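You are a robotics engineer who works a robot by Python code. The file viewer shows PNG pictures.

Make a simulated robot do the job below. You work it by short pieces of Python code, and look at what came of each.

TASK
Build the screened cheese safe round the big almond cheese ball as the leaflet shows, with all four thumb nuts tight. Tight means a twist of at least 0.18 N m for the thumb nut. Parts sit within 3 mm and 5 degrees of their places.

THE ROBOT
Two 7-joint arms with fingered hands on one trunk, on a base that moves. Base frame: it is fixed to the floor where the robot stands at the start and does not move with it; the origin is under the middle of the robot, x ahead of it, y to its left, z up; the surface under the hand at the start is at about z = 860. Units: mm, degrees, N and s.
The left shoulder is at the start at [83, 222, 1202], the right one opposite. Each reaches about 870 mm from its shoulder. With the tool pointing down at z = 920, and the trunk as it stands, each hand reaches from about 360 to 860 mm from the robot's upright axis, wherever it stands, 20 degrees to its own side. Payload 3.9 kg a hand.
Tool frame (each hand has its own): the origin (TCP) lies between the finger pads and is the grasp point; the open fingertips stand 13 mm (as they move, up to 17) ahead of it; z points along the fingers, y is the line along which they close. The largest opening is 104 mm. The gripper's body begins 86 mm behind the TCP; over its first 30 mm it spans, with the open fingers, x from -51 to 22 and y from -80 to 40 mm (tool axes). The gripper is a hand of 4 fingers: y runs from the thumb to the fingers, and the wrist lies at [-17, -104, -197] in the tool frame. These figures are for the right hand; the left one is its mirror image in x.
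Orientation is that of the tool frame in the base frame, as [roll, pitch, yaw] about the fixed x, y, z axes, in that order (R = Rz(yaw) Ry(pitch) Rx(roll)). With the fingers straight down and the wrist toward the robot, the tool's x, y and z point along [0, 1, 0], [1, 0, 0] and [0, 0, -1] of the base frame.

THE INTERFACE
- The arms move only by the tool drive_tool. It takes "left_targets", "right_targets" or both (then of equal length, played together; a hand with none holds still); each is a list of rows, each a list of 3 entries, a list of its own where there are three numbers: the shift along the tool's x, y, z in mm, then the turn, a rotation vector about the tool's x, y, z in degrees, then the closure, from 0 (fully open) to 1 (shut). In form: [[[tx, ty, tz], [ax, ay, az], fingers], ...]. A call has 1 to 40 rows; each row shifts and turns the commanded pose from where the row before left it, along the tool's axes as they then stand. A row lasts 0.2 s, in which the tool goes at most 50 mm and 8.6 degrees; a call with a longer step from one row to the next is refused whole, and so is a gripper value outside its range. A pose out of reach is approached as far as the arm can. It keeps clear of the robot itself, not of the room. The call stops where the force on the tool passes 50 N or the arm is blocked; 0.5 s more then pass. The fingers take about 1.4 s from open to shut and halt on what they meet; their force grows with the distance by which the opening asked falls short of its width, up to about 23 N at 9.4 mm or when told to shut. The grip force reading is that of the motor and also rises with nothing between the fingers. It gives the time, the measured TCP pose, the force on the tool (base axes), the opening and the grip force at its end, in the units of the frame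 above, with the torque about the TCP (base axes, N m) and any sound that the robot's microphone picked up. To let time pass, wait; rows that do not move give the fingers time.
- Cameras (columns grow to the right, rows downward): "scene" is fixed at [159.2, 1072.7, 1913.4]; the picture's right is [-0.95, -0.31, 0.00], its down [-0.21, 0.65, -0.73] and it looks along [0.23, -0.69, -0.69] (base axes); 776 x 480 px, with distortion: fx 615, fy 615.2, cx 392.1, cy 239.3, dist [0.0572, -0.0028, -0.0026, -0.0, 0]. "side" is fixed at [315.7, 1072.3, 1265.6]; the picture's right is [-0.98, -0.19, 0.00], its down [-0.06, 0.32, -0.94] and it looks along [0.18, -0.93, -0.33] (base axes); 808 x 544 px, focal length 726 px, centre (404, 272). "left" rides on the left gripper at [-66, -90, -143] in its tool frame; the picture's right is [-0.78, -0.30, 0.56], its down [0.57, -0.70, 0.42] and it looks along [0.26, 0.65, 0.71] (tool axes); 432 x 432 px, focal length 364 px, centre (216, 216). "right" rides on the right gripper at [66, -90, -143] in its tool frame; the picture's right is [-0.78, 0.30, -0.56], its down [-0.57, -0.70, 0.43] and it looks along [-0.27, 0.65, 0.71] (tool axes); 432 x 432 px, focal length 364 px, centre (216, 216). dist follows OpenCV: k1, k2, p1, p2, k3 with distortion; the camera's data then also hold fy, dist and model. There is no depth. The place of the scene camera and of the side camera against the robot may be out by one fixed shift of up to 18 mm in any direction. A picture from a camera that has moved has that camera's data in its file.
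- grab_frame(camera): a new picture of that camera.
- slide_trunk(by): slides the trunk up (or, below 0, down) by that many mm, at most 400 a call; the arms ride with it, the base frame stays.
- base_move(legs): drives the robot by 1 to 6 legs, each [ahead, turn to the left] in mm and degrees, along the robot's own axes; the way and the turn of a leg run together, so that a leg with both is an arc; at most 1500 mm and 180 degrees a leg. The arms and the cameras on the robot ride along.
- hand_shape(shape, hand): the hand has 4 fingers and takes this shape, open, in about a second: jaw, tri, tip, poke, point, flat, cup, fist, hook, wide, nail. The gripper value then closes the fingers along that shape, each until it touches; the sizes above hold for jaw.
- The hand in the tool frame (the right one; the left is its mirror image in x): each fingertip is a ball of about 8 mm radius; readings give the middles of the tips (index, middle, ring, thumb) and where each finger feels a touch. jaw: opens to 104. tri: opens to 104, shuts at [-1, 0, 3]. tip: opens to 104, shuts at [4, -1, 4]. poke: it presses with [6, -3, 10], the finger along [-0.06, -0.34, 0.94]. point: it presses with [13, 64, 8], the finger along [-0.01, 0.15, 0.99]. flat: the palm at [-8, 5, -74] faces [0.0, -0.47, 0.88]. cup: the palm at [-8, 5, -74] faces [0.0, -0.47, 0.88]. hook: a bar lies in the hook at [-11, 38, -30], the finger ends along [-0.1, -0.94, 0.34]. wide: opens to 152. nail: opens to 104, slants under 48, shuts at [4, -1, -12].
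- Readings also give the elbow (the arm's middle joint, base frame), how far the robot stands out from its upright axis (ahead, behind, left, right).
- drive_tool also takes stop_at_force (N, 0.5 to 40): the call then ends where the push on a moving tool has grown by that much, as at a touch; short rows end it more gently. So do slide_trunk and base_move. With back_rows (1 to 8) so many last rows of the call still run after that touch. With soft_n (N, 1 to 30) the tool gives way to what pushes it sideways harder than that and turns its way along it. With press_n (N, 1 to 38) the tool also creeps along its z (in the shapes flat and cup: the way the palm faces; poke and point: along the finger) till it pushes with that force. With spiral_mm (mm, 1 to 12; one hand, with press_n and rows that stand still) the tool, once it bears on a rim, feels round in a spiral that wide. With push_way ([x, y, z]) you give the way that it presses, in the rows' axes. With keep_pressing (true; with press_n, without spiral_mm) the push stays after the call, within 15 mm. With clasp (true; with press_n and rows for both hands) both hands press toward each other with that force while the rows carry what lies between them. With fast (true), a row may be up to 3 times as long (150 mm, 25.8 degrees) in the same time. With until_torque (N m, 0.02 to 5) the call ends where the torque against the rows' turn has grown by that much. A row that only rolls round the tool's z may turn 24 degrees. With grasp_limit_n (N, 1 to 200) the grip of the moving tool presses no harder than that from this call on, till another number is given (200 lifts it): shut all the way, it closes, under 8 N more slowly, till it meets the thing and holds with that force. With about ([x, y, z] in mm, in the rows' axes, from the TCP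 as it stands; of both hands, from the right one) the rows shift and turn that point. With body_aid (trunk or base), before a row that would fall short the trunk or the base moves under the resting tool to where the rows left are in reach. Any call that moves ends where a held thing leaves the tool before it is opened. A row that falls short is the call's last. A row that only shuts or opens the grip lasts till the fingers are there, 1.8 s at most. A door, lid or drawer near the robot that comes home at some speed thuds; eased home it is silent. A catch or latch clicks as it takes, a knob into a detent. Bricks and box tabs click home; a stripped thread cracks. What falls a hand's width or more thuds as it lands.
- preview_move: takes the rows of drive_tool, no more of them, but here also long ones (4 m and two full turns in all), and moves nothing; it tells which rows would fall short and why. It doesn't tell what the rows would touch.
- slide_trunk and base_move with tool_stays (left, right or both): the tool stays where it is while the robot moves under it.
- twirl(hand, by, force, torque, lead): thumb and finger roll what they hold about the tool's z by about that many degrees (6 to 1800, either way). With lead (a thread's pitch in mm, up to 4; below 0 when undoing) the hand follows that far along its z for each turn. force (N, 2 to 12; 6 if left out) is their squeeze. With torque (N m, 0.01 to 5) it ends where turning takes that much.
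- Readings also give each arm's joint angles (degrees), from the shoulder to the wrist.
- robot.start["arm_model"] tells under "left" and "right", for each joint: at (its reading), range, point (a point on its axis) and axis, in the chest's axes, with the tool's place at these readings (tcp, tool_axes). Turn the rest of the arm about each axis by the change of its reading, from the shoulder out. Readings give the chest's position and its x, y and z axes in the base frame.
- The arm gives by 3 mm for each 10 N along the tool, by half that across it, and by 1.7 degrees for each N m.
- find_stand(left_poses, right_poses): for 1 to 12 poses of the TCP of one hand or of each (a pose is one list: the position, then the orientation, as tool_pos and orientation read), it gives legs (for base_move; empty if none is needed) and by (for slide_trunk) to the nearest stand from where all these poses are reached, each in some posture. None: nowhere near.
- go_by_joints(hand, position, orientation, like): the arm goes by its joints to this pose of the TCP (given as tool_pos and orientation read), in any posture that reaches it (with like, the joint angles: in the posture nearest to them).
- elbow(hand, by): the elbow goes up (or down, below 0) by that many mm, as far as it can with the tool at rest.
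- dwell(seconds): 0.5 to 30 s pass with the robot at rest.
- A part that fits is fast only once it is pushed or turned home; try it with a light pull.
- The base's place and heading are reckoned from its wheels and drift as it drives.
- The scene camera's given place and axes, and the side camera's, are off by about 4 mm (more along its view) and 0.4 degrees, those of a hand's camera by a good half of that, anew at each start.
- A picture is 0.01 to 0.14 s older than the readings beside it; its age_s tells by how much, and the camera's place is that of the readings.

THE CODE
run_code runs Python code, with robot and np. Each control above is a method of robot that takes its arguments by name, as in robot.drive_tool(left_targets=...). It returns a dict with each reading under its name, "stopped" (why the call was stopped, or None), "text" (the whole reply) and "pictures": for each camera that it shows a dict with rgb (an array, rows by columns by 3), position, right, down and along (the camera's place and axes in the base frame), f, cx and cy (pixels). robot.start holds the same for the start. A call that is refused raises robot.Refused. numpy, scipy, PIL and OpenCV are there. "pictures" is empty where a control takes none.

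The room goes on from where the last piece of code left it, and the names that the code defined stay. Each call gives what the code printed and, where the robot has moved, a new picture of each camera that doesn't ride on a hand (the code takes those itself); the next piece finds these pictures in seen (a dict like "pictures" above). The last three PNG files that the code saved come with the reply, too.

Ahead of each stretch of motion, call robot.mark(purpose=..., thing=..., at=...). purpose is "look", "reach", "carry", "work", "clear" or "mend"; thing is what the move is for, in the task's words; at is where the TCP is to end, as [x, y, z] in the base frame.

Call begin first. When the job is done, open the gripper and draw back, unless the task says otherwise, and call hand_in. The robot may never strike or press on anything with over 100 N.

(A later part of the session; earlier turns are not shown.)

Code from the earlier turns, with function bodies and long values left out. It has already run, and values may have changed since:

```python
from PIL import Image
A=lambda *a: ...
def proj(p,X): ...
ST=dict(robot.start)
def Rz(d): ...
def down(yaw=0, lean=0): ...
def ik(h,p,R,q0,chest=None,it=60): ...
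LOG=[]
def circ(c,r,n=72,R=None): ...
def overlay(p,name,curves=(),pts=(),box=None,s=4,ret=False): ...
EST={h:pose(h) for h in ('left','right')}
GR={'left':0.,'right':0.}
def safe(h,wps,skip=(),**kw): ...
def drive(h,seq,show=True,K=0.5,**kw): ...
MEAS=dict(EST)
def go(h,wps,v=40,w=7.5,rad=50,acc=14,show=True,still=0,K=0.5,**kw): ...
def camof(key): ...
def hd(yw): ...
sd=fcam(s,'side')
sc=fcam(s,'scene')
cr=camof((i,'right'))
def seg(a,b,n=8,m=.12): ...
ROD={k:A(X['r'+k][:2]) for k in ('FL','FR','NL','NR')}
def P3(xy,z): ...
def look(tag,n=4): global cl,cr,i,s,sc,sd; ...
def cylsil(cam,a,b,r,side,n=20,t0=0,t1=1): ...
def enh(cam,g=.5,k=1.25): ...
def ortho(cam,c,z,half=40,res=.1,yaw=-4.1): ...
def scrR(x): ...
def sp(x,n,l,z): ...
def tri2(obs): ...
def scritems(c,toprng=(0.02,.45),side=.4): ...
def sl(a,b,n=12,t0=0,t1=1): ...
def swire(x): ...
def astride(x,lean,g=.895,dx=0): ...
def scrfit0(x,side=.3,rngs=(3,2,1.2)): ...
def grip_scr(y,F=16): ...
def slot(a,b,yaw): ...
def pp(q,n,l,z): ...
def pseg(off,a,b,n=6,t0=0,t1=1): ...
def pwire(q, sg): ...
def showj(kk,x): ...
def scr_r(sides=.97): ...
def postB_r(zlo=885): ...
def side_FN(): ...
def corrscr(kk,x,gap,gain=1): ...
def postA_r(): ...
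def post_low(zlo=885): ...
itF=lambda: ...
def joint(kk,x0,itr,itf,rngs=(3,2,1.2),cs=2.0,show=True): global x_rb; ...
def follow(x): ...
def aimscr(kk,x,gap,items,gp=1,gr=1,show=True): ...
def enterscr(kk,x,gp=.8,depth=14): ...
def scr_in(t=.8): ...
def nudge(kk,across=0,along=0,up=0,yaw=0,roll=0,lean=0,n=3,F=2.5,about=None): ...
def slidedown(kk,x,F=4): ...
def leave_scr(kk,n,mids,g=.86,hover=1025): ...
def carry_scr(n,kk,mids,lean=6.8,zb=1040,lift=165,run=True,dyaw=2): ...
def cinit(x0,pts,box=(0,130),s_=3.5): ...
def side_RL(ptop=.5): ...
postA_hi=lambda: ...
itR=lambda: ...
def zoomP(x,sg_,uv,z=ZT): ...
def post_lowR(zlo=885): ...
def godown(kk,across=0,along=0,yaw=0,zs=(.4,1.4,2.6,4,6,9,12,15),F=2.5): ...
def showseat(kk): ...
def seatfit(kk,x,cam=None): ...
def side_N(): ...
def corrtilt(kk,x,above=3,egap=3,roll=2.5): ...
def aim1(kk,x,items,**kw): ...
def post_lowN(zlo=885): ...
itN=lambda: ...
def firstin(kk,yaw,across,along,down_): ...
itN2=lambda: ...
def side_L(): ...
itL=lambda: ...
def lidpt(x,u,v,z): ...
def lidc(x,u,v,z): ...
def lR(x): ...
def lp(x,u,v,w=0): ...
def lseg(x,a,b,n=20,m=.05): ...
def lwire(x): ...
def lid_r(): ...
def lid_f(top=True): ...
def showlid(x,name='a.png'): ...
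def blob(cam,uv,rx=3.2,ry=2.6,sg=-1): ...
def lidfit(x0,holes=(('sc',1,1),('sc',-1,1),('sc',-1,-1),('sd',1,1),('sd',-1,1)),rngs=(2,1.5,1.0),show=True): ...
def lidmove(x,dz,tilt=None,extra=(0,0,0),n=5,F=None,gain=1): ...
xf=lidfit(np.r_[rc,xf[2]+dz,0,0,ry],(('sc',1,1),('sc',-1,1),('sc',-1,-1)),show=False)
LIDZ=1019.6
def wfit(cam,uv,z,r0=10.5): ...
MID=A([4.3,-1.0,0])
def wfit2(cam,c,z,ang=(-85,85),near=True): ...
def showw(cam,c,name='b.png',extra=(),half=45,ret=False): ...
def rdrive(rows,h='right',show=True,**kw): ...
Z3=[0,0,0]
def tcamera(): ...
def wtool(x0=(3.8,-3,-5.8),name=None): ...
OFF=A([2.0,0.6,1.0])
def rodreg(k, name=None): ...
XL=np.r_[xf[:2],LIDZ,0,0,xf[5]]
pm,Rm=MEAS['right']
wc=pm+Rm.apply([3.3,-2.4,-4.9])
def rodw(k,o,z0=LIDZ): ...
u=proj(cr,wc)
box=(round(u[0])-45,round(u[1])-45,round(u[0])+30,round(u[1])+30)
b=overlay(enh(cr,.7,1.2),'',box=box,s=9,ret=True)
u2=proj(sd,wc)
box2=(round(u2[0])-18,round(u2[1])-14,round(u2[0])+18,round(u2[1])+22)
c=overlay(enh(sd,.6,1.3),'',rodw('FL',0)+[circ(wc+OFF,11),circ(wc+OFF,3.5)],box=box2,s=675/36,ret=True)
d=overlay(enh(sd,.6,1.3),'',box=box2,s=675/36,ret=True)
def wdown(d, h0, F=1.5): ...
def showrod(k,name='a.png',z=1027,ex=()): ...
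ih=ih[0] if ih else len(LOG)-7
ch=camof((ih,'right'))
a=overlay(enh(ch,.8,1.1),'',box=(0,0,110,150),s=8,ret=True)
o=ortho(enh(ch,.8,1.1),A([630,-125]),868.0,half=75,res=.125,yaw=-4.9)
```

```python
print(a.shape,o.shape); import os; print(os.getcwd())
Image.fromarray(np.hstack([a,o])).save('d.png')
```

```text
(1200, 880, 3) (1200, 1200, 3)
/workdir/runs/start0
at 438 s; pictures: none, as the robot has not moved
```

View /workdir/runs/start0/d.png

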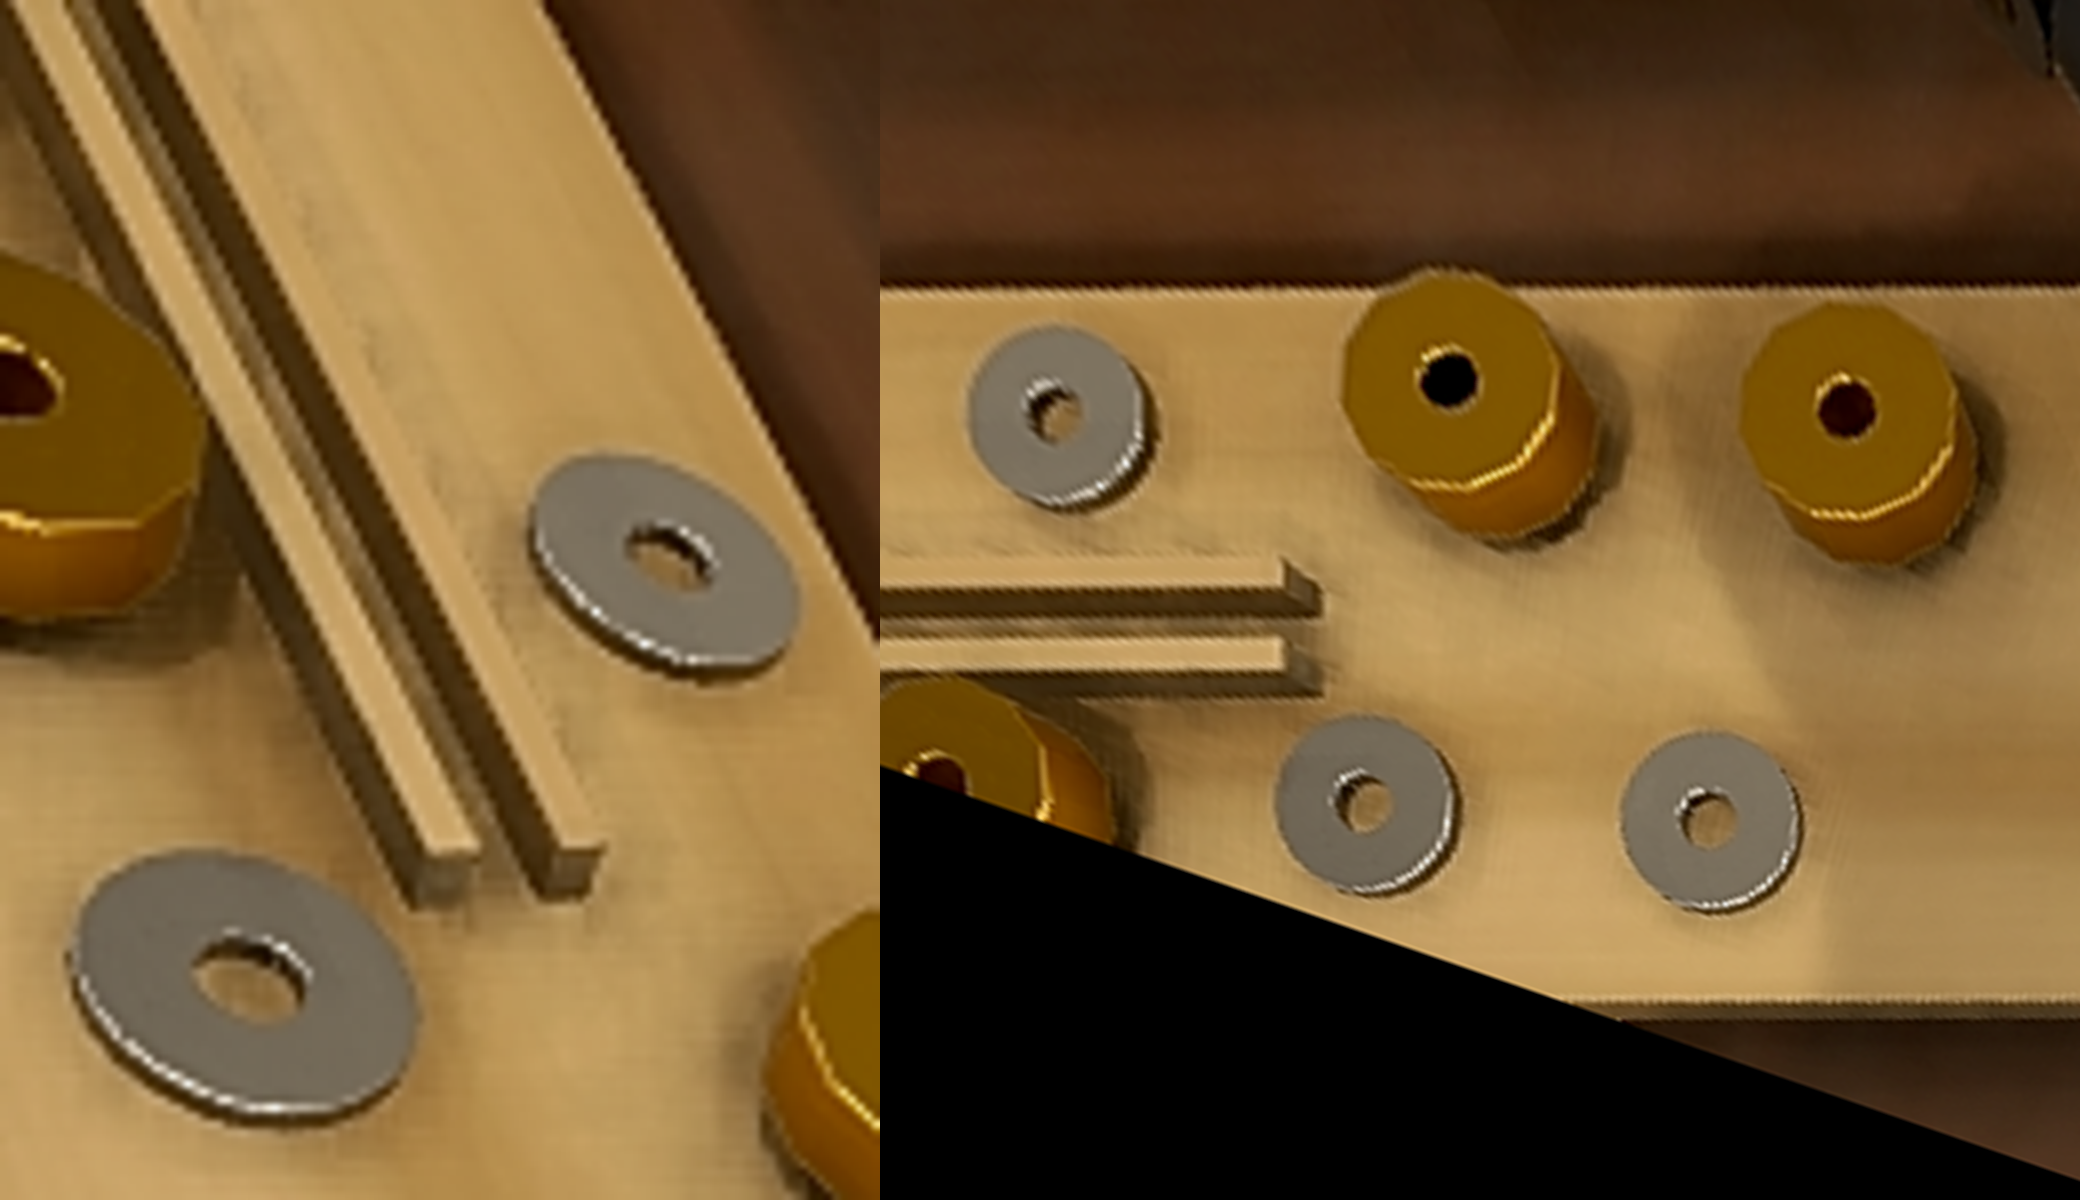

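```python
BO=A([630,-125.]); bw=lambda a,b: BO+a*hd(-4.9)[:2]+b*hd(85.1)[:2]
WB={2:(-28.3,-29.5),3:(-26.4,12.9),4:(22.3,51.4)}; NB={1:(16.6,-49.6),2:(19.4,-2.1),3:(-28,57.5),4:(-30.5,104)}
print({k:bw(*v).round(1) for k,v in WB.items()},{k:bw(*v).round(1) for k,v in NB.items()})
def dcyl(P,c,r,h): 
    a=np.hypot(P[:,0]-c[0],P[:,1]-c[1])-r; b=P[:,2]-h; return np.hypot(np.maximum(a,0),np.maximum(b,0))+np.minimum(np.maximum(a,b),0)
def drail(P):
    a=np.abs(P[:,0]+4.9)-7; b=19.6-P[:,1]; c=P[:,2]-6; q=np.stack([a,b,c],1); return np.linalg.norm(np.maximum(q,0),axis=1)+np.minimum(q.max(1),0)
def clear(k,th,op=4,gone=()):
    f=A([np.cos(np.radians(th+4.9)),np.sin(np.radians(th+4.9))]); l=A([-f[1],f[0]]); c=A(WB[k]); out={}
    for nm,pts,r_ in (('idx',[(15,4.3,7.5),(28.4,5,8),(42.8,6,27)],7.2),('thb',[(-15,-3.3,8.5),(-35.7,-3.5,13),(-42,-3.5,40)],8.5)):
        Q=np.vstack([seg(pts[0],pts[1],12,0),seg(pts[1],pts[2],12,0)]); Q=np.vstack([Q+A([np.sign(Q[0,0])*o,0,0]) for o in (0,op)])
        P=np.c_[c+Q[:,:1]*f+Q[:,1:2]*l,Q[:,2]]
        for n,v in NB.items(): out[nm+' n%d'%n]=dcyl(P,v,12.4,10.3).min()-r_
        for n,v in WB.items():
            if n!=k and n not in gone: out[nm+' w%d'%n]=dcyl(P,v,11,2).min()-r_
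        out[nm+' rail']=drail(P).min()-r_
        t=c+np.sign(Q[0,0])*(11+op)*f; out[nm+' edge']=min(38.8-t[0],t[0]+50)
    m=min(out,key=out.get); return round(out[m],1),m
for k,g in ((3,()),(3,(2,)),(2,()),(2,(3,)),(4,())):
    print(k,g,[(th,)+clear(k,th,4,g) for th in range(-110,131,10)])
```

```text
{2: array([ 599.3, -152. ]), 3: array([ 604.8, -109.9]), 4: array([656.6, -75.7])} {1: array([ 642.3, -175.8]), 2: array([ 649.1, -128.7]), 3: array([607. , -65.3]), 4: array([608.5, -18.8])}
3 () [(-110, np.float64(-6.9), 'thb n3'), (-100, np.float64(-7.4), 'thb n3'), (-90, np.float64(-7.0), 'thb n3'), (-80, np.float64(-5.4), 'thb n3'), (-70, np.float64(0.4), 'thb n3'), (-60, np.float64(4.5), 'idx n2'), (-50, np.float64(-1.0), 'idx n2'), (-40, np.float64(-5.1), 'idx n2'), (-30, np.float64(-6.0), 'idx n2'), (-20, np.float64(-4.2), 'idx n2'), (-10, np.float64(-3.2), 'idx rail'), (0, np.float64(-5.5), 'idx rail'), (10, np.float64(-5.7), 'idx rail'), (20, np.float64(-5.7), 'idx rail'), (30, np.float64(-5.6), 'idx rail'), (40, np.float64(-5.5), 'idx rail'), (50, np.float64(-5.2), 'idx rail'), (60, np.float64(-3.5), 'idx n3'), (70, np.float64(-7.6), 'idx n3'), (80, np.float64(-7.8), 'idx n3'), (90, np.float64(-6.5), 'idx n3'), (100, np.float64(-2.1), 'idx n3'), (110, np.float64(3.8), 'idx n3'), (120, np.float64(4.8), 'thb n2'), (130, np.float64(-1.7), 'thb n2')]
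3 (2,) [(-110, np.float64(-6.9), 'thb n3'), (-100, np.float64(-7.4), 'thb n3'), (-90, np.float64(-7.0), 'thb n3'), (-80, np.float64(-5.4), 'thb n3'), (-70, np.float64(0.4), 'thb n3'), (-60, np.float64(4.5), 'idx n2'), (-50, np.float64(-1.0), 'idx n2'), (-40, np.float64(-5.1), 'idx n2'), (-30, np.float64(-6.0), 'idx n2'), (-20, np.float64(-4.2), 'idx n2'), (-10, np.float64(-3.2), 'idx rail'), (0, np.float64(-5.5), 'idx rail'), (10, np.float64(-5.7), 'idx rail'), (20, np.float64(-5.7), 'idx rail'), (30, np.float64(-5.6), 'idx rail'), (40, np.float64(-5.5), 'idx rail'), (50, np.float64(-5.2), 'idx rail'), (60, np.float64(-3.5), 'idx n3'), (70, np.float64(-7.6), 'idx n3'), (80, np.float64(-7.8), 'idx n3'), (90, np.float64(-6.5), 'idx n3'), (100, np.float64(-2.1), 'idx n3'), (110, np.float64(3.8), 'idx n3'), (120, np.float64(4.8), 'thb n2'), (130, np.float64(-1.7), 'thb n2')]
2 () [(-110, np.float64(0.6), 'thb w3'), (-100, np.float64(0.5), 'thb w3'), (-90, np.float64(1.2), 'thb w3'), (-80, np.float64(3.2), 'thb w3'), (-70, np.float64(7.2), 'thb w3'), (-60, np.float64(1.8), 'idx n1'), (-50, np.float64(-2.9), 'idx n1'), (-40, np.float64(-5.3), 'idx n1'), (-30, np.float64(-4.5), 'idx n1'), (-20, np.float64(-1.0), 'idx n1'), (-10, np.float64(4.4), 'idx n1'), (0, np.float64(3.1), 'idx n2'), (10, np.float64(-0.1), 'idx n2'), (20, np.float64(-0.6), 'idx n2'), (30, np.float64(1.7), 'idx n2'), (40, np.float64(6.2), 'idx n2'), (50, np.float64(2.1), 'idx w3'), (60, np.float64(-0.8), 'idx w3'), (70, np.float64(-1.2), 'idx w3'), (80, np.float64(-1.2), 'idx w3'), (90, np.float64(-0.4), 'idx w3'), (100, np.float64(3.2), 'idx w3'), (110, np.float64(8.0), 'thb n1'), (120, np.float64(1.4), 'thb n1'), (130, np.float64(-4.4), 'thb n1')]
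2 (3,) [(-110, np.float64(6.8), 'thb rail'), (-100, np.float64(11.6), 'thb rail'), (-90, np.float64(17.7), 'thb rail'), (-80, np.float64(13.5), 'idx n1'), (-70, np.float64(7.6), 'idx n1'), (-60, np.float64(1.8), 'idx n1'), (-50, np.float64(-2.9), 'idx n1'), (-40, np.float64(-5.3), 'idx n1'), (-30, np.float64(-4.5), 'idx n1'), (-20, np.float64(-1.0), 'idx n1'), (-10, np.float64(4.4), 'idx n1'), (0, np.float64(3.1), 'idx n2'), (10, np.float64(-0.1), 'idx n2'), (20, np.float64(-0.6), 'idx n2'), (30, np.float64(1.7), 'idx n2'), (40, np.float64(6.2), 'idx n2'), (50, np.float64(10.4), 'idx rail'), (60, np.float64(9.2), 'idx rail'), (70, np.float64(11.4), 'idx rail'), (80, np.float64(16.1), 'idx rail'), (90, np.float64(18.7), 'thb n1'), (100, np.float64(13.9), 'thb n1'), (110, np.float64(8.0), 'thb n1'), (120, np.float64(1.4), 'thb n1'), (130, np.float64(-4.4), 'thb n1')]
4 () [(-110, np.float64(-1.7), 'idx n2'), (-100, np.float64(-1.3), 'idx n2'), (-90, np.float64(1.7), 'idx n2'), (-80, np.float64(1.1), 'thb rail'), (-70, np.float64(-2.1), 'thb rail'), (-60, np.float64(-3.8), 'thb rail'), (-50, np.float64(-4.7), 'thb rail'), (-40, np.float64(-5.4), 'thb rail'), (-30, np.float64(-5.6), 'thb rail'), (-20, np.float64(-6.2), 'thb n3'), (-10, np.float64(-5.8), 'thb n3'), (0, np.float64(-5.6), 'thb rail'), (10, np.float64(-5.5), 'thb rail'), (20, np.float64(-5.0), 'thb rail'), (30, np.float64(-4.3), 'thb rail'), (40, np.float64(-3.4), 'thb rail'), (50, np.float64(-1.9), 'thb rail'), (60, np.float64(-1.1), 'thb n2'), (70, np.float64(-4.9), 'thb n2'), (80, np.float64(-5.4), 'thb n2'), (90, np.float64(-2.9), 'thb n2'), (100, np.float64(0.1), 'idx rail'), (110, np.float64(-4.4), 'idx rail'), (120, np.float64(-5.3), 'idx rail'), (130, np.float64(-5.5), 'idx rail')]
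at 438 s; pictures: none, as the robot has not moved
```

```python
WS={k:bw(*v) for k,v in WB.items()}; NT={k:bw(*v) for k,v in NB.items()}
for k,th in ((3,-60),(3,115),(4,-88),(4,98),(2,45),(2,-75)):
    Rw=down(th); tw=P3(WS[k],862)-Rw.apply(MID)
    wps=[(EST['right'][0]+A([0,0,45]),down(36),.79),(A([600,60,1065]),down((36+th)/2),.79),(P3(tw,1000),Rw,.79),(tw,Rw,.79)]
    print(k,th,end=' '); safe('right',wps,v=42,acc=12,rad=50)
print(robot.start['arm_model']['right'].keys() if isinstance(robot.start['arm_model']['right'],dict) else None); print([j['range'] for j in robot.start['arm_model']['right']['joints']] if 'joints' in robot.start['arm_model']['right'] else '')
```

```text
3 -60 check ({'upper': (244, 'lidR'), 'fore': (27, 'lidR'), 'hand': (33, 'lidR'), 'cam': (42, 'lidR')}, np.float64(0.1), array([ 17.,  18., -36.,  58.,  -9., -78., 118.])) every row is in reach
3 115 check ({'upper': (244, 'lidR'), 'fore': (119, 'knob'), 'hand': (73, 'rodFL'), 'cam': (107, 'knob')}, np.float64(12.7), array([  40.,   28.,  -34.,   25.,   91.,  -72., -116.])) right hand would fall short: row 18, 19 (row 18: the arm is stretched; short by 12.0 mm and 0.0 degrees; the last pose is in reach with the trunk moved by -150.0 mm; with body_aid the robot looks for a place from which the rows are in reach)
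4 -88 check ({'upper': (224, 'rodNR'), 'fore': (39, 'lidF'), 'hand': (45, 'lidF'), 'cam': (36, 'leaf0.4')}, np.float64(16.9), array([  56.,   12., -118.,   24.,   89.,  -69.,  147.])) right hand would fall short: row 23, 24, 25 (row 23: the arm is stretched; short by 9.0 mm and 0.0 degrees; the last pose is in reach with the trunk moved by -150.0 mm; with body_aid the robot looks for a place from which the rows are in reach)
4 98 check ({'upper': (244, 'lidR'), 'fore': (119, 'knob'), 'hand': (73, 'rodFL'), 'cam': (107, 'knob')}, np.float64(32.4), array([  46.,   23.,  -31.,   15.,   92.,  -63., -106.])) right hand would fall short: row 14, 15, 16, 17 (row 14: the arm is stretched; short by 10.0 mm and 0.0 degrees; the last pose is in reach with the trunk moved by -150.0 mm; with body_aid the robot looks for a place from which the rows are in reach)
2 45 check ({'upper': (244, 'lidR'), 'fore': (119, 'knob'), 'hand': (73, 'rodFL'), 'cam': (107, 'knob')}, np.float64(0.2), array([ 14.,  54., -53.,  76.,  59., -15.,  -3.])) every row is in reach
2 -75 check ({'upper': (244, 'lidR'), 'fore': (49, 'lidF'), 'hand': (55, 'lidF'), 'cam': (88, 'lidR')}, np.float64(0.1), array([ 17.,  17., -29.,  56.,  -8., -83., 124.])) every row is in reach
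dict_keys(['at', 'range', 'point', 'axis', 'slides', 'tcp', 'tool_axes'])
at 438 s; pictures: scene, side
```

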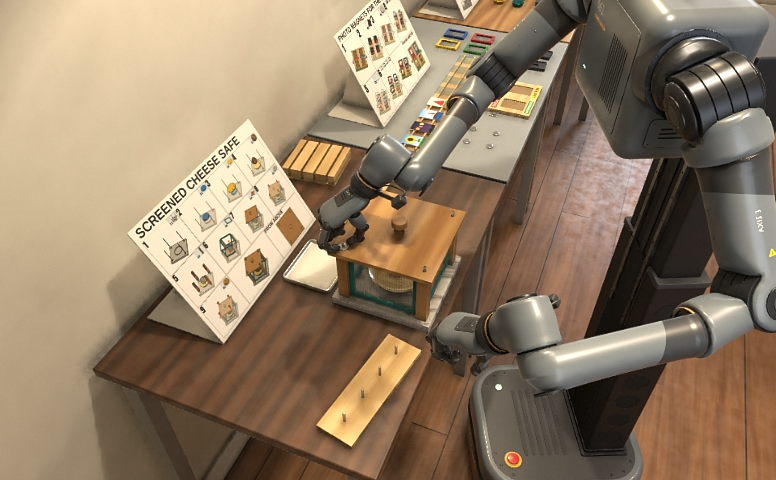

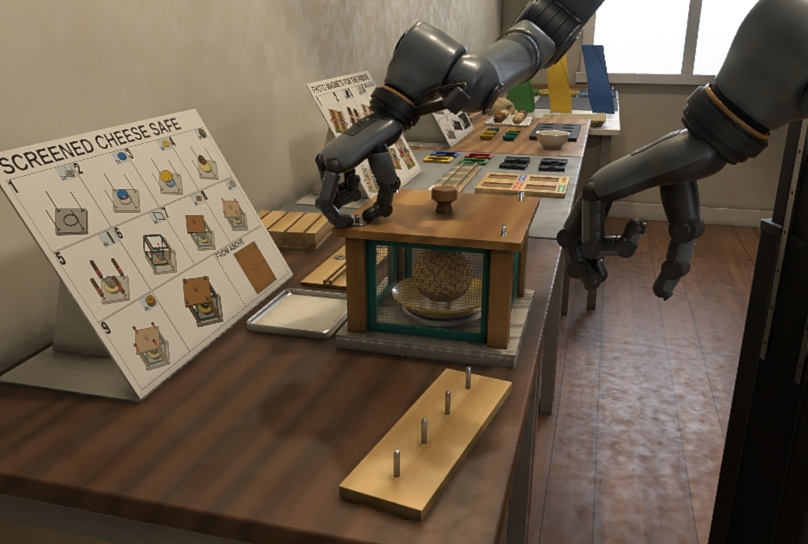

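```python
print(robot.start['arm_model']['right']['range'], ST['chest position'], ST['trunk travel left (down, up)'])
def iktest(p,R,dz,q0):
    hd_=ST['robot x, y, heading'][2]; ch_=A(ST['chest position'])+A([0,0,dz]); Z=Rz(-hd_); q=A(q0)
    for _ in range(3): q,e,el=ik('right',Z.apply(p-ch_),Z*R,q,(0,0,0))
    return q.round().tolist(),round(e,1)
q0=ST['right_joint angles']
for dz in (-70,-100):
    print(dz)
    for k in ROD:
        for yw in (20,45,70): print('  ',k,yw,iktest(P3(ROD[k],1015),down(yw),dz,q0),iktest(P3(ROD[k],1070),down(yw),dz,q0))
    for k,th in ((3,115),(4,95),(2,90),(2,50)): print('  w',k,th,iktest(P3(WS[k],862),down(th),dz,[14,54,-53,76,59,-15,-3]))
print([(th,clear(4,th,2.5)) for th in range(90,103,2)]); print([(th,clear(3,th,3)) for th in range(108,124,2)])
```

```text
[[-66.0, 170.0], [-23.0, 147.0], [-147.0, 147.0], [2.0, 144.0], [-164.0, 164.0], [-115.0, 115.0], [-172.0, 172.0]] [-0.5, 0.6, 1462.5] [-915.0, 25.0]
-70
   FL 20 ([35.0, 14.0, -54.0, 88.0, 4.0, -78.0, 64.0], np.float64(0.0)) ([38.0, 15.0, -51.0, 94.0, 7.0, -85.0, 62.0], np.float64(0.0))
   FL 45 ([37.0, 23.0, -55.0, 93.0, 20.0, -64.0, 42.0], np.float64(0.2)) ([40.0, 24.0, -52.0, 99.0, 23.0, -72.0, 41.0], np.float64(0.0))
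   FL 70 ([44.0, 31.0, -58.0, 92.0, 44.0, -53.0, 14.0], np.float64(0.0)) ([46.0, 32.0, -54.0, 98.0, 47.0, -61.0, 15.0], np.float64(0.0))
   FR 20 ([14.0, 41.0, -45.0, 118.0, 7.0, -75.0, 59.0], np.float64(0.0)) ([17.0, 42.0, -41.0, 125.0, 12.0, -83.0, 57.0], np.float64(0.0))
   FR 45 ([17.0, 52.0, -46.0, 120.0, 26.0, -58.0, 38.0], np.float64(0.0)) ([19.0, 54.0, -40.0, 126.0, 31.0, -65.0, 37.0], np.float64(0.2))
   FR 70 ([27.0, 61.0, -51.0, 117.0, 53.0, -46.0, 8.0], np.float64(0.0)) ([27.0, 63.0, -44.0, 123.0, 58.0, -53.0, 9.0], np.float64(0.0))
   NL 20 ([22.0, 7.0, -68.0, 103.0, -13.0, -94.0, 74.0], np.float64(0.1)) ([27.0, 6.0, -66.0, 109.0, -9.0, -102.0, 72.0], np.float64(0.0))
   NL 45 ([25.0, 17.0, -68.0, 111.0, -0.0, -80.0, 55.0], np.float64(0.0)) ([29.0, 17.0, -65.0, 117.0, 4.0, -88.0, 54.0], np.float64(0.0))
   NL 70 ([31.0, 26.0, -67.0, 114.0, 18.0, -66.0, 34.0], np.float64(0.1)) ([34.0, 26.0, -63.0, 120.0, 23.0, -74.0, 34.0], np.float64(0.0))
   NR 20 ([1.0, 37.0, -64.0, 134.0, -19.0, -88.0, 70.0], np.float64(0.0)) ([5.0, 36.0, -63.0, 142.0, -15.0, -98.0, 67.0], np.float64(0.1))
   NR 45 ([3.0, 49.0, -61.0, 139.0, -5.0, -70.0, 52.0], np.float64(0.1)) ([-13.0, 25.0, -47.0, 144.0, -8.0, -83.0, 25.0], np.float64(0.0))
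   NR 70 ([10.0, 59.0, -60.0, 140.0, 17.0, -55.0, 30.0], np.float64(0.1)) ([-17.0, 13.0, -35.0, 144.0, 11.0, -88.0, -13.0], np.float64(0.0))
  w 3 115 ([37.0, 48.0, -53.0, 56.0, 109.0, -67.0, -100.0], np.float64(0.0))
  w 4 95 ([42.0, 42.0, -52.0, 47.0, 109.0, -57.0, -87.0], np.float64(0.1))
  w 2 90 ([26.0, 60.0, -50.0, 72.0, 112.0, -48.0, -80.0], np.float64(0.1))
  w 2 50 ([13.0, 65.0, -52.0, 91.0, 62.0, -20.0, -3.0], np.float64(0.0))
-100
   FL 20 ([37.0, 15.0, -52.0, 92.0, 6.0, -82.0, 63.0], np.float64(0.0)) ([40.0, 15.0, -49.0, 97.0, 9.0, -89.0, 61.0], np.float64(0.0))
   FL 45 ([39.0, 24.0, -53.0, 96.0, 22.0, -68.0, 41.0], np.float64(0.0)) ([42.0, 25.0, -50.0, 101.0, 26.0, -76.0, 41.0], np.float64(0.2))
   FL 70 ([45.0, 31.0, -56.0, 95.0, 46.0, -57.0, 15.0], np.float64(0.0)) ([47.0, 32.0, -51.0, 100.0, 48.0, -64.0, 15.0], np.float64(0.0))
   FR 20 ([15.0, 42.0, -43.0, 122.0, 10.0, -79.0, 58.0], np.float64(0.0)) ([19.0, 42.0, -39.0, 127.0, 15.0, -87.0, 56.0], np.float64(0.1))
   FR 45 ([18.0, 53.0, -43.0, 123.0, 29.0, -62.0, 37.0], np.float64(0.1)) ([20.0, 54.0, -37.0, 128.0, 35.0, -70.0, 36.0], np.float64(0.0))
   FR 70 ([27.0, 62.0, -47.0, 121.0, 55.0, -50.0, 8.0], np.float64(0.0)) ([28.0, 64.0, -40.0, 125.0, 61.0, -57.0, 9.0], np.float64(0.0))
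   NL 20 ([25.0, 7.0, -67.0, 107.0, -11.0, -98.0, 73.0], np.float64(0.0)) ([29.0, 5.0, -64.0, 112.0, -7.0, -106.0, 71.0], np.float64(0.0))
   NL 45 ([27.0, 17.0, -66.0, 114.0, 2.0, -84.0, 55.0], np.float64(0.1)) ([31.0, 16.0, -63.0, 119.0, 6.0, -92.0, 54.0], np.float64(0.0))
   NL 70 ([33.0, 26.0, -65.0, 117.0, 21.0, -71.0, 34.0], np.float64(0.0)) ([36.0, 25.0, -61.0, 122.0, 25.0, -78.0, 34.0], np.float64(0.0))
   NR 20 ([3.0, 37.0, -64.0, 139.0, -17.0, -93.0, 69.0], np.float64(0.1)) ([3.0, 29.0, -59.0, 144.0, -17.0, -103.0, 60.0], np.float64(0.1))
   NR 45 ([4.0, 49.0, -60.0, 143.0, -2.0, -75.0, 51.0], np.float64(0.0)) ([-23.0, -1.0, -45.0, 144.0, -19.0, -89.0, -0.0], np.float64(0.0))
   NR 70 ([-1.0, 49.0, -47.0, 144.0, 20.0, -66.0, 17.0], np.float64(0.1)) ([-21.0, -11.0, -35.0, 144.0, -1.0, -99.0, -31.0], np.float64(0.1))
  w 3 115 ([37.0, 53.0, -52.0, 65.0, 110.0, -67.0, -96.0], np.float64(0.0))
  w 4 95 ([41.0, 48.0, -53.0, 57.0, 109.0, -57.0, -81.0], np.float64(0.2))
  w 2 90 ([26.0, 65.0, -50.0, 79.0, 112.0, -48.0, -77.0], np.float64(0.0))
  w 2 50 ([12.0, 69.0, -49.0, 97.0, 62.0, -22.0, -0.0], np.float64(0.1))
[(90, (np.float64(-1.9), 'thb n2')), (92, (np.float64(-1.0), 'thb n2')), (94, (np.float64(-0.1), 'thb n2')), (96, (np.float64(1.0), 'thb n2')), (98, (np.float64(1.5), 'idx rail')), (100, (np.float64(0.5), 'idx rail')), (102, (np.float64(-0.5), 'idx rail'))]
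[(108, (np.float64(2.9), 'idx n3')), (110, (np.float64(4.1), 'idx n3')), (112, (np.float64(5.2), 'idx n3')), (114, (np.float64(6.4), 'idx n3')), (116, (np.float64(7.4), 'thb n2')), (118, (np.float64(6.1), 'thb n2')), (120, (np.float64(4.9), 'thb n2')), (122, (np.float64(3.5), 'thb n2'))]
at 438 s; pictures: none, as the robot has not moved
```

```python
MID=A([3.9,-1.0,0]); BZ=867.3
def release_to(thing,nxt,tg,Rw,g,g0,mids,at,up=42,v=42):
    p0,R0=EST['right']; robot.mark(purpose='clear',thing=thing,at=(p0+A([0,0,up])).round().tolist())
    pr=p0+A([0,0,.6]); wps=[(pr+A([0,0,up]),R0,g0)]+[(A(m),down(yy),g) for m,yy in mids]+[(tg+A([0,0,60]),Rw,g),(tg,Rw,g)]
    kw=dict(v=v,acc=11,rad=32); gs=GR['right']; GR['right']=g0; ok=safe('right',wps,**kw); GR['right']=gs
    if not ok: return None
    if g0!=gs: drive('right',[(pr,R0,g0)],K=0,show=False)
    robot.mark(purpose='reach',thing=nxt,at=A(at).round().tolist())
    return go('right',wps,still=1,K=0,**kw)
def seew(k,near=(110,150)):
    look('over w%d'%k,6); y,e=wfit2(cr,WS[k],BZ+2,near=near); y,e=wfit2(cr,y[:2],BZ+2,near=near); pm,Rm=MEAS['right']; t=Rm.inv().apply(y-pm); print('washer',y.round(2),round(e,2),'in tool',t.round(2))
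    u=proj(cr,y); a=overlay(enh(cr,.8,1.1),'',[circ(y,11),circ(y,3.5)],box=(110,190,290,380),s=5,ret=True); Image.fromarray(a).save('b.png'); return t
Rw=down(42); tg=P3(WS[2],879)-Rw.apply(MID)
r=release_to('washer','washer',tg,Rw,.78,.78,[((600,60,1062),38)],P3(WS[2],863))
t=seew(2)
```

```text
check ({'upper': (244, 'lidR'), 'fore': (119, 'knob'), 'hand': (73, 'rodFL'), 'cam': (107, 'knob')}, np.float64(0.1), array([ 12.,  55., -52.,  80.,  48., -16.,  10.])) every row is in reach
t 442.7 stopped: None
  right [604.0, -156.1, 877.6] [179.7, 0.0, 132.0] F [0.0, 0.4, -0.1] T [0.01, -0.01, 0.02] w 23.6 g 0.1 el [288.9, -366.5, 1288.4] q [11.7, 55.5, -51.8, 79.6, 48.1, -15.4, 9.8]
    right joints allow a turn about the tool's z of : [160.0, 0.0]
  fused [ 603.54 -155.7   877.15] meas-target [ 0.9  -1.5  -1.85] [ 0.25 -0.17 -0.04] rows 18
washer [ 598.8 -152.   869.4] 0.1 in tool [ 5.9 -1.1  7.8]
at 443 s; pictures: scene, side, b.png
```

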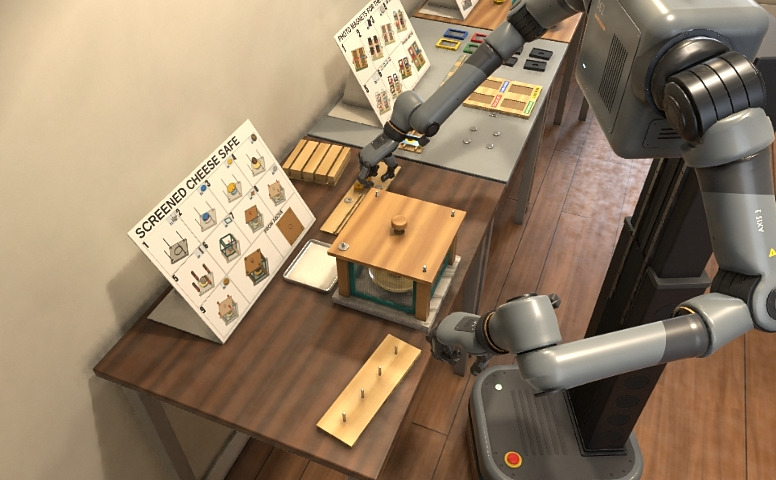

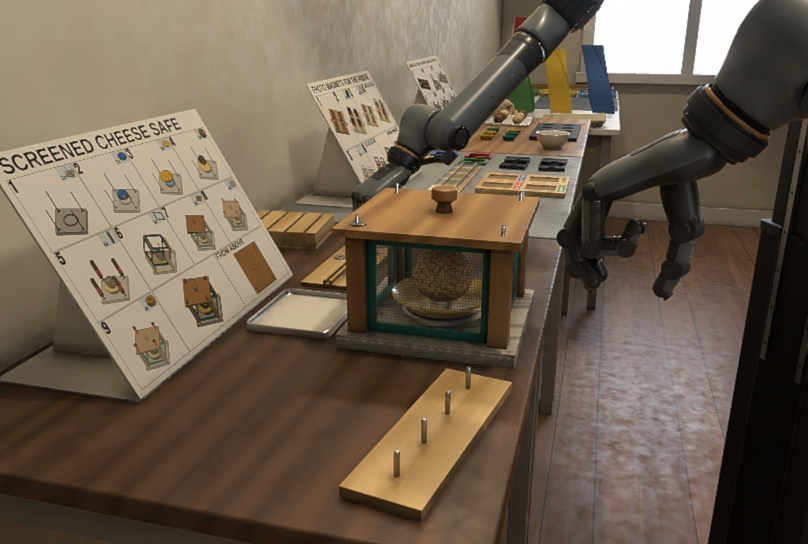

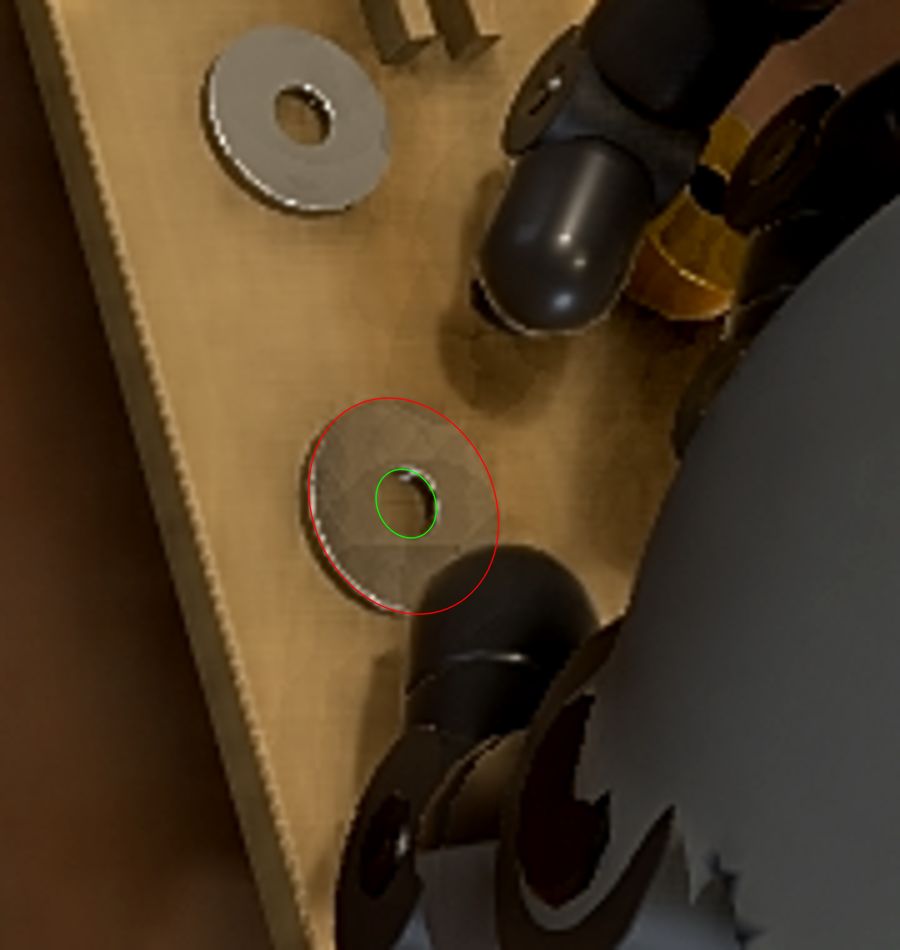

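```python
def wland(t,g,off=(0,0),gap=1.5):
    p0,R0=EST['right']; d=R0.apply([t[0]-MID[0]+off[0],t[1]-MID[1]+off[1],0]); H=t[2]+2+5-gap
    return drive('right',[(p0+d*f-A([0,0,H*z]),R0,g) for f,z in ((.6,.15),(1,.42),(1,.7),(1,.9),(1,1),(1,1))],K=0)
def wgrab(g,dest):
    r=rdrive([[Z3,Z3,g]]*3,press_n=3,show=False)
    if r.get('right_touch') is None or r['right_force'][2]<1: r=rdrive([[Z3,Z3,g]]*3,press_n=3,show=False)
    print('pressed',r['right_force'],r.get('right_touch'),MEAS['right'][0].round(1)); T=r.get('right_touch')
    if T is None or max([q[2] for q in T if q])<-7: return False
    r=rdrive([[Z3,Z3,1],[Z3,Z3,1]],press_n=3,grasp_limit_n=5,show=False); print('shut',r['right_gripper_width'],r['right_gripper_force'],r.get('right_touch'))
    if not 10<r['right_gripper_width']<21: return False
    robot.mark(purpose='carry',thing='washer',at=P3(ROD[dest],1015).round().tolist())
    r=rdrive([[[0,0,-4],Z3,1],[[0,0,-8],Z3,1],[[0,0,-8],Z3,1],[[0,0,-8],Z3,1]]); return 11<r['right_gripper_width']<16
r=wland(t,.78); t=seew(2)
if abs(t[0]-MID[0])<1.3 and abs(t[1]-MID[1])<2.5:
    ok=wgrab(.78,'NR'); look('lift w2',6); pm,Rm=MEAS['right']; showw(cr,pm+Rm.apply([3.5,-2.4,-5.8]),name='a.png',half=45); print(ok)
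```

```text
t 444.0 stopped: None
  right [603.2, -152.3, 865.6] [179.6, 0.0, 132.0] F [0.0, -0.5, 0.1] T [-0.01, 0.01, 0.01] w 23.6 g 0.1 el [292.3, -357.7, 1280.1] q [12.5, 53.5, -52.7, 76.8, 48.4, -14.3, 8.8]
    right joints allow a turn about the tool's z of : [150.0, 0.0]
  fused [ 602.68 -152.31  865.96] meas-target [1.48 0.43 0.23] [ 0.25 -0.27  0.01] rows 6
washer [ 598.4 -151.6  869.8] 0.21 in tool [ 3.5 -2.7 -3.8]
pressed [-0.6, 0.0, 2.2] [[8.3, 17.6, -4.1], None, None, [5.4, -16.1, -5.1]] [ 602.7 -152.3  863.3]
shut 16.0 5.1 [[7.4, 10.0, -6.4], None, None, [0.9, -11.6, -6.2]]
t 447.0 stopped: None
  right [603.0, -153.5, 890.0] [179.6, 0.0, 131.9] F [1.0, -0.2, -0.3] T [0.02, 0.0, 0.0] w 13.7 g 4.9 el [285.4, -372.9, 1292.2] q [10.5, 56.6, -50.0, 82.6, 46.4, -17.2, 11.4]
    right_touch : [[4.3, 7.5, -4.8], None, None, [-0.9, -11.9, -5.9]]
    right joints allow a turn about the tool's z of : [160.0, 0.0]
  fused [ 602.9 -153.1  889.6] tips [7.8, 13.0, -11.0] [0.7, -17.4, -12.4]
True
at 447 s; pictures: scene, side, b.png, a.png
```

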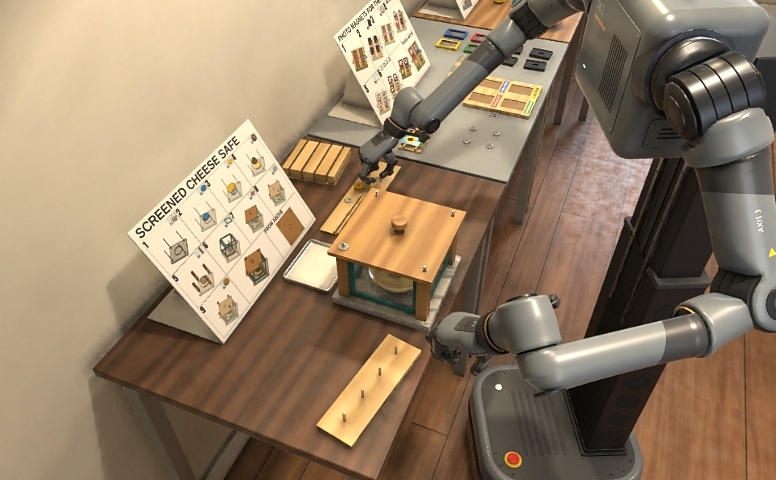

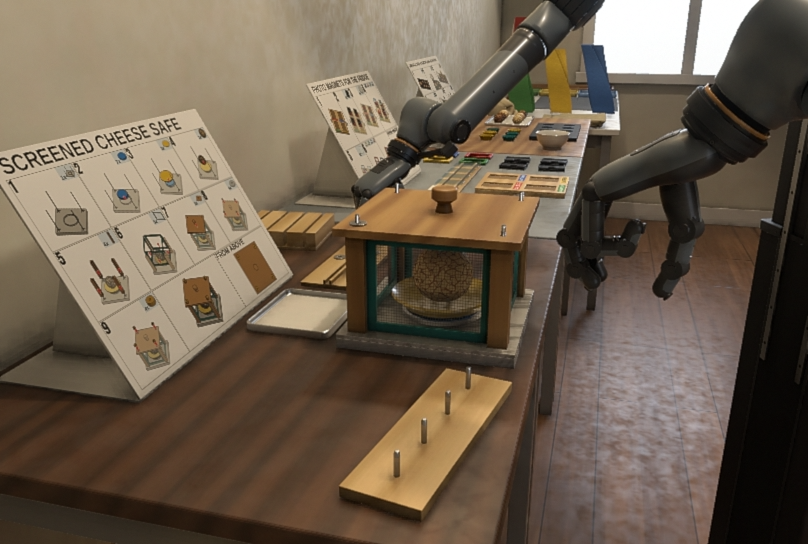

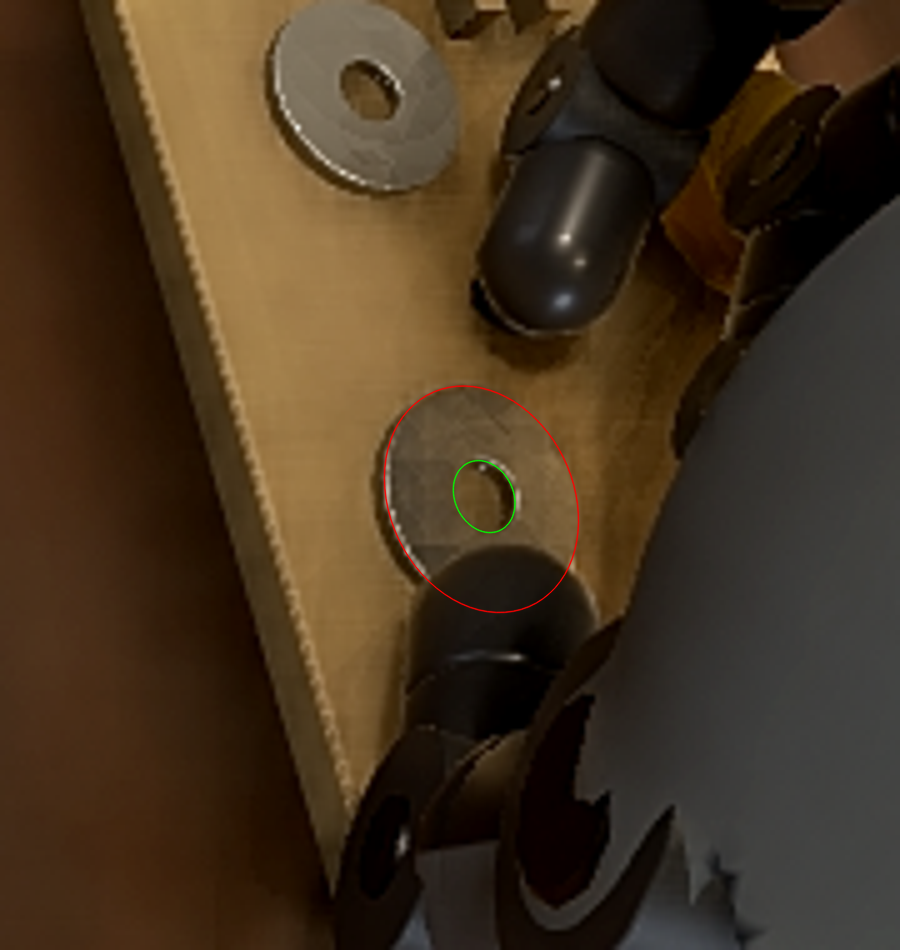

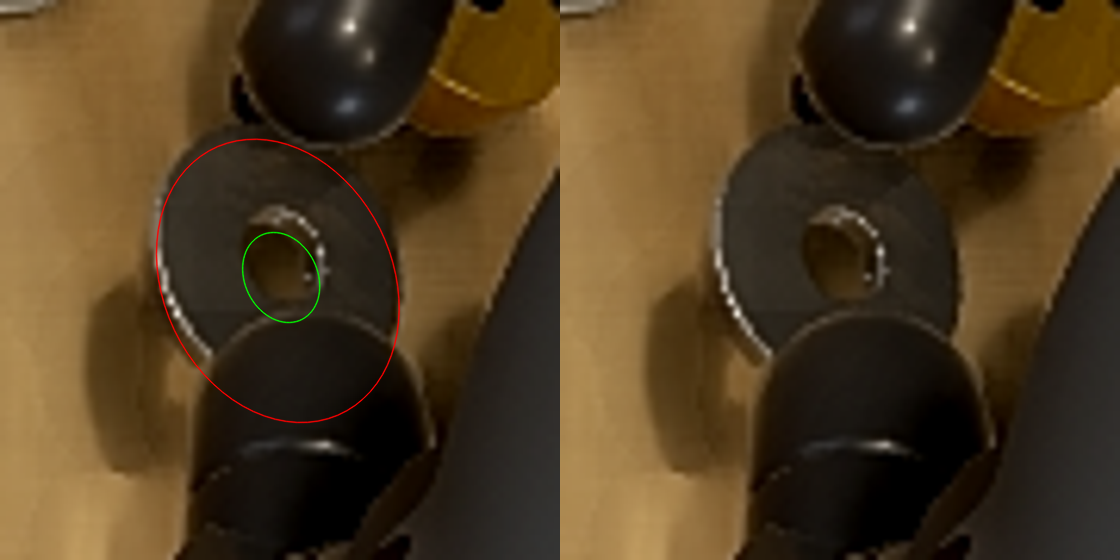

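```python
OFF=A([2.0,-0.4,1.0])
def wcarry(k,yw,wm,mids,off=None):
    off=OFF if off is None else A(off); Rp=down(yw); tg=P3(ROD[k],1031.8+9)-Rp.apply(wm)-off
    wps=[(A(m),down(yy),1) for m,yy in mids]+[(tg+A([0,0,30]),Rp,1),(tg,Rp,1)]; kw=dict(v=42,acc=10,rad=50)
    if safe('right',wps,**kw):
        r=go('right',wps,still=1,K=0,**kw); look('w hover '+k,8); return r
def wshow(k,wm,off=None,r_=(11,3.5)):
    off=OFF if off is None else A(off); pm,Rm=MEAS['right']; wc=pm+Rm.apply(wm)
    u=proj(cr,wc); box=(round(u[0])-45,round(u[1])-40,round(u[0])+30,round(u[1])+35)
    a=overlay(enh(cr,.7,1.2),'',rodw(k,off)+[circ(wc,r_[1])],box=box,s=9,ret=True); b=overlay(enh(cr,.7,1.2),'',box=box,s=9,ret=True)
    u2=proj(sd,wc); box2=(round(u2[0])-18,round(u2[1])-14,round(u2[0])+18,round(u2[1])+22)
    c=overlay(enh(sd,.6,1.3),'',rodw(k,0)+[circ(wc+off,r_[0]),circ(wc+off,r_[1])],box=box2,s=675/36,ret=True); d=overlay(enh(sd,.6,1.3),'',box=box2,s=675/36,ret=True)
    Image.fromarray(np.vstack([np.hstack([a,b]),np.hstack([c[:675,:675],d[:675,:675]])])).save('a.png'); wshow.box=box; wshow.box2=box2; print('model centre - rod tip',(wc+off-P3(ROD[k],1031.8)).round(2))
wm=A([3.8,-1.3,-5.3])
r=wcarry('NR',32,wm,[((590,-140,1010),40),((470,-30,1068),35)]); wshow('NR',wm)
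```

```text
check ({'upper': (330, 'other_upper'), 'fore': (178, 'rodNR'), 'hand': (84, 'rodNR'), 'cam': (152, 'lidN')}, np.float64(0.1), array([ -7.,  38., -60., 128., -18., -70.,  58.])) every row is in reach
t 450.6 stopped: None
  right [351.3, 65.8, 1035.1] [-179.6, -0.1, 122.2] F [-0.2, -0.3, 0.1] T [0.0, -0.01, 0.01] w 13.7 g 5.2 el [181.9, -340.9, 1218.3] q [-6.2, 38.0, -59.6, 128.6, -17.6, -70.5, 57.8]
    right_touch : [[2.8, 8.5, -5.3], None, None, [-1.2, -11.6, -4.8]]
    right joints allow a turn about the tool's z of : [80.0, -330.0]
  fused [ 350.62   65.5  1034.78] meas-target [0.46 0.9  0.28] [-0.16  0.31  0.19] rows 17
model centre - rod tip [0.5 0.9 9.3]
at 451 s; pictures: scene, side, a.png
```

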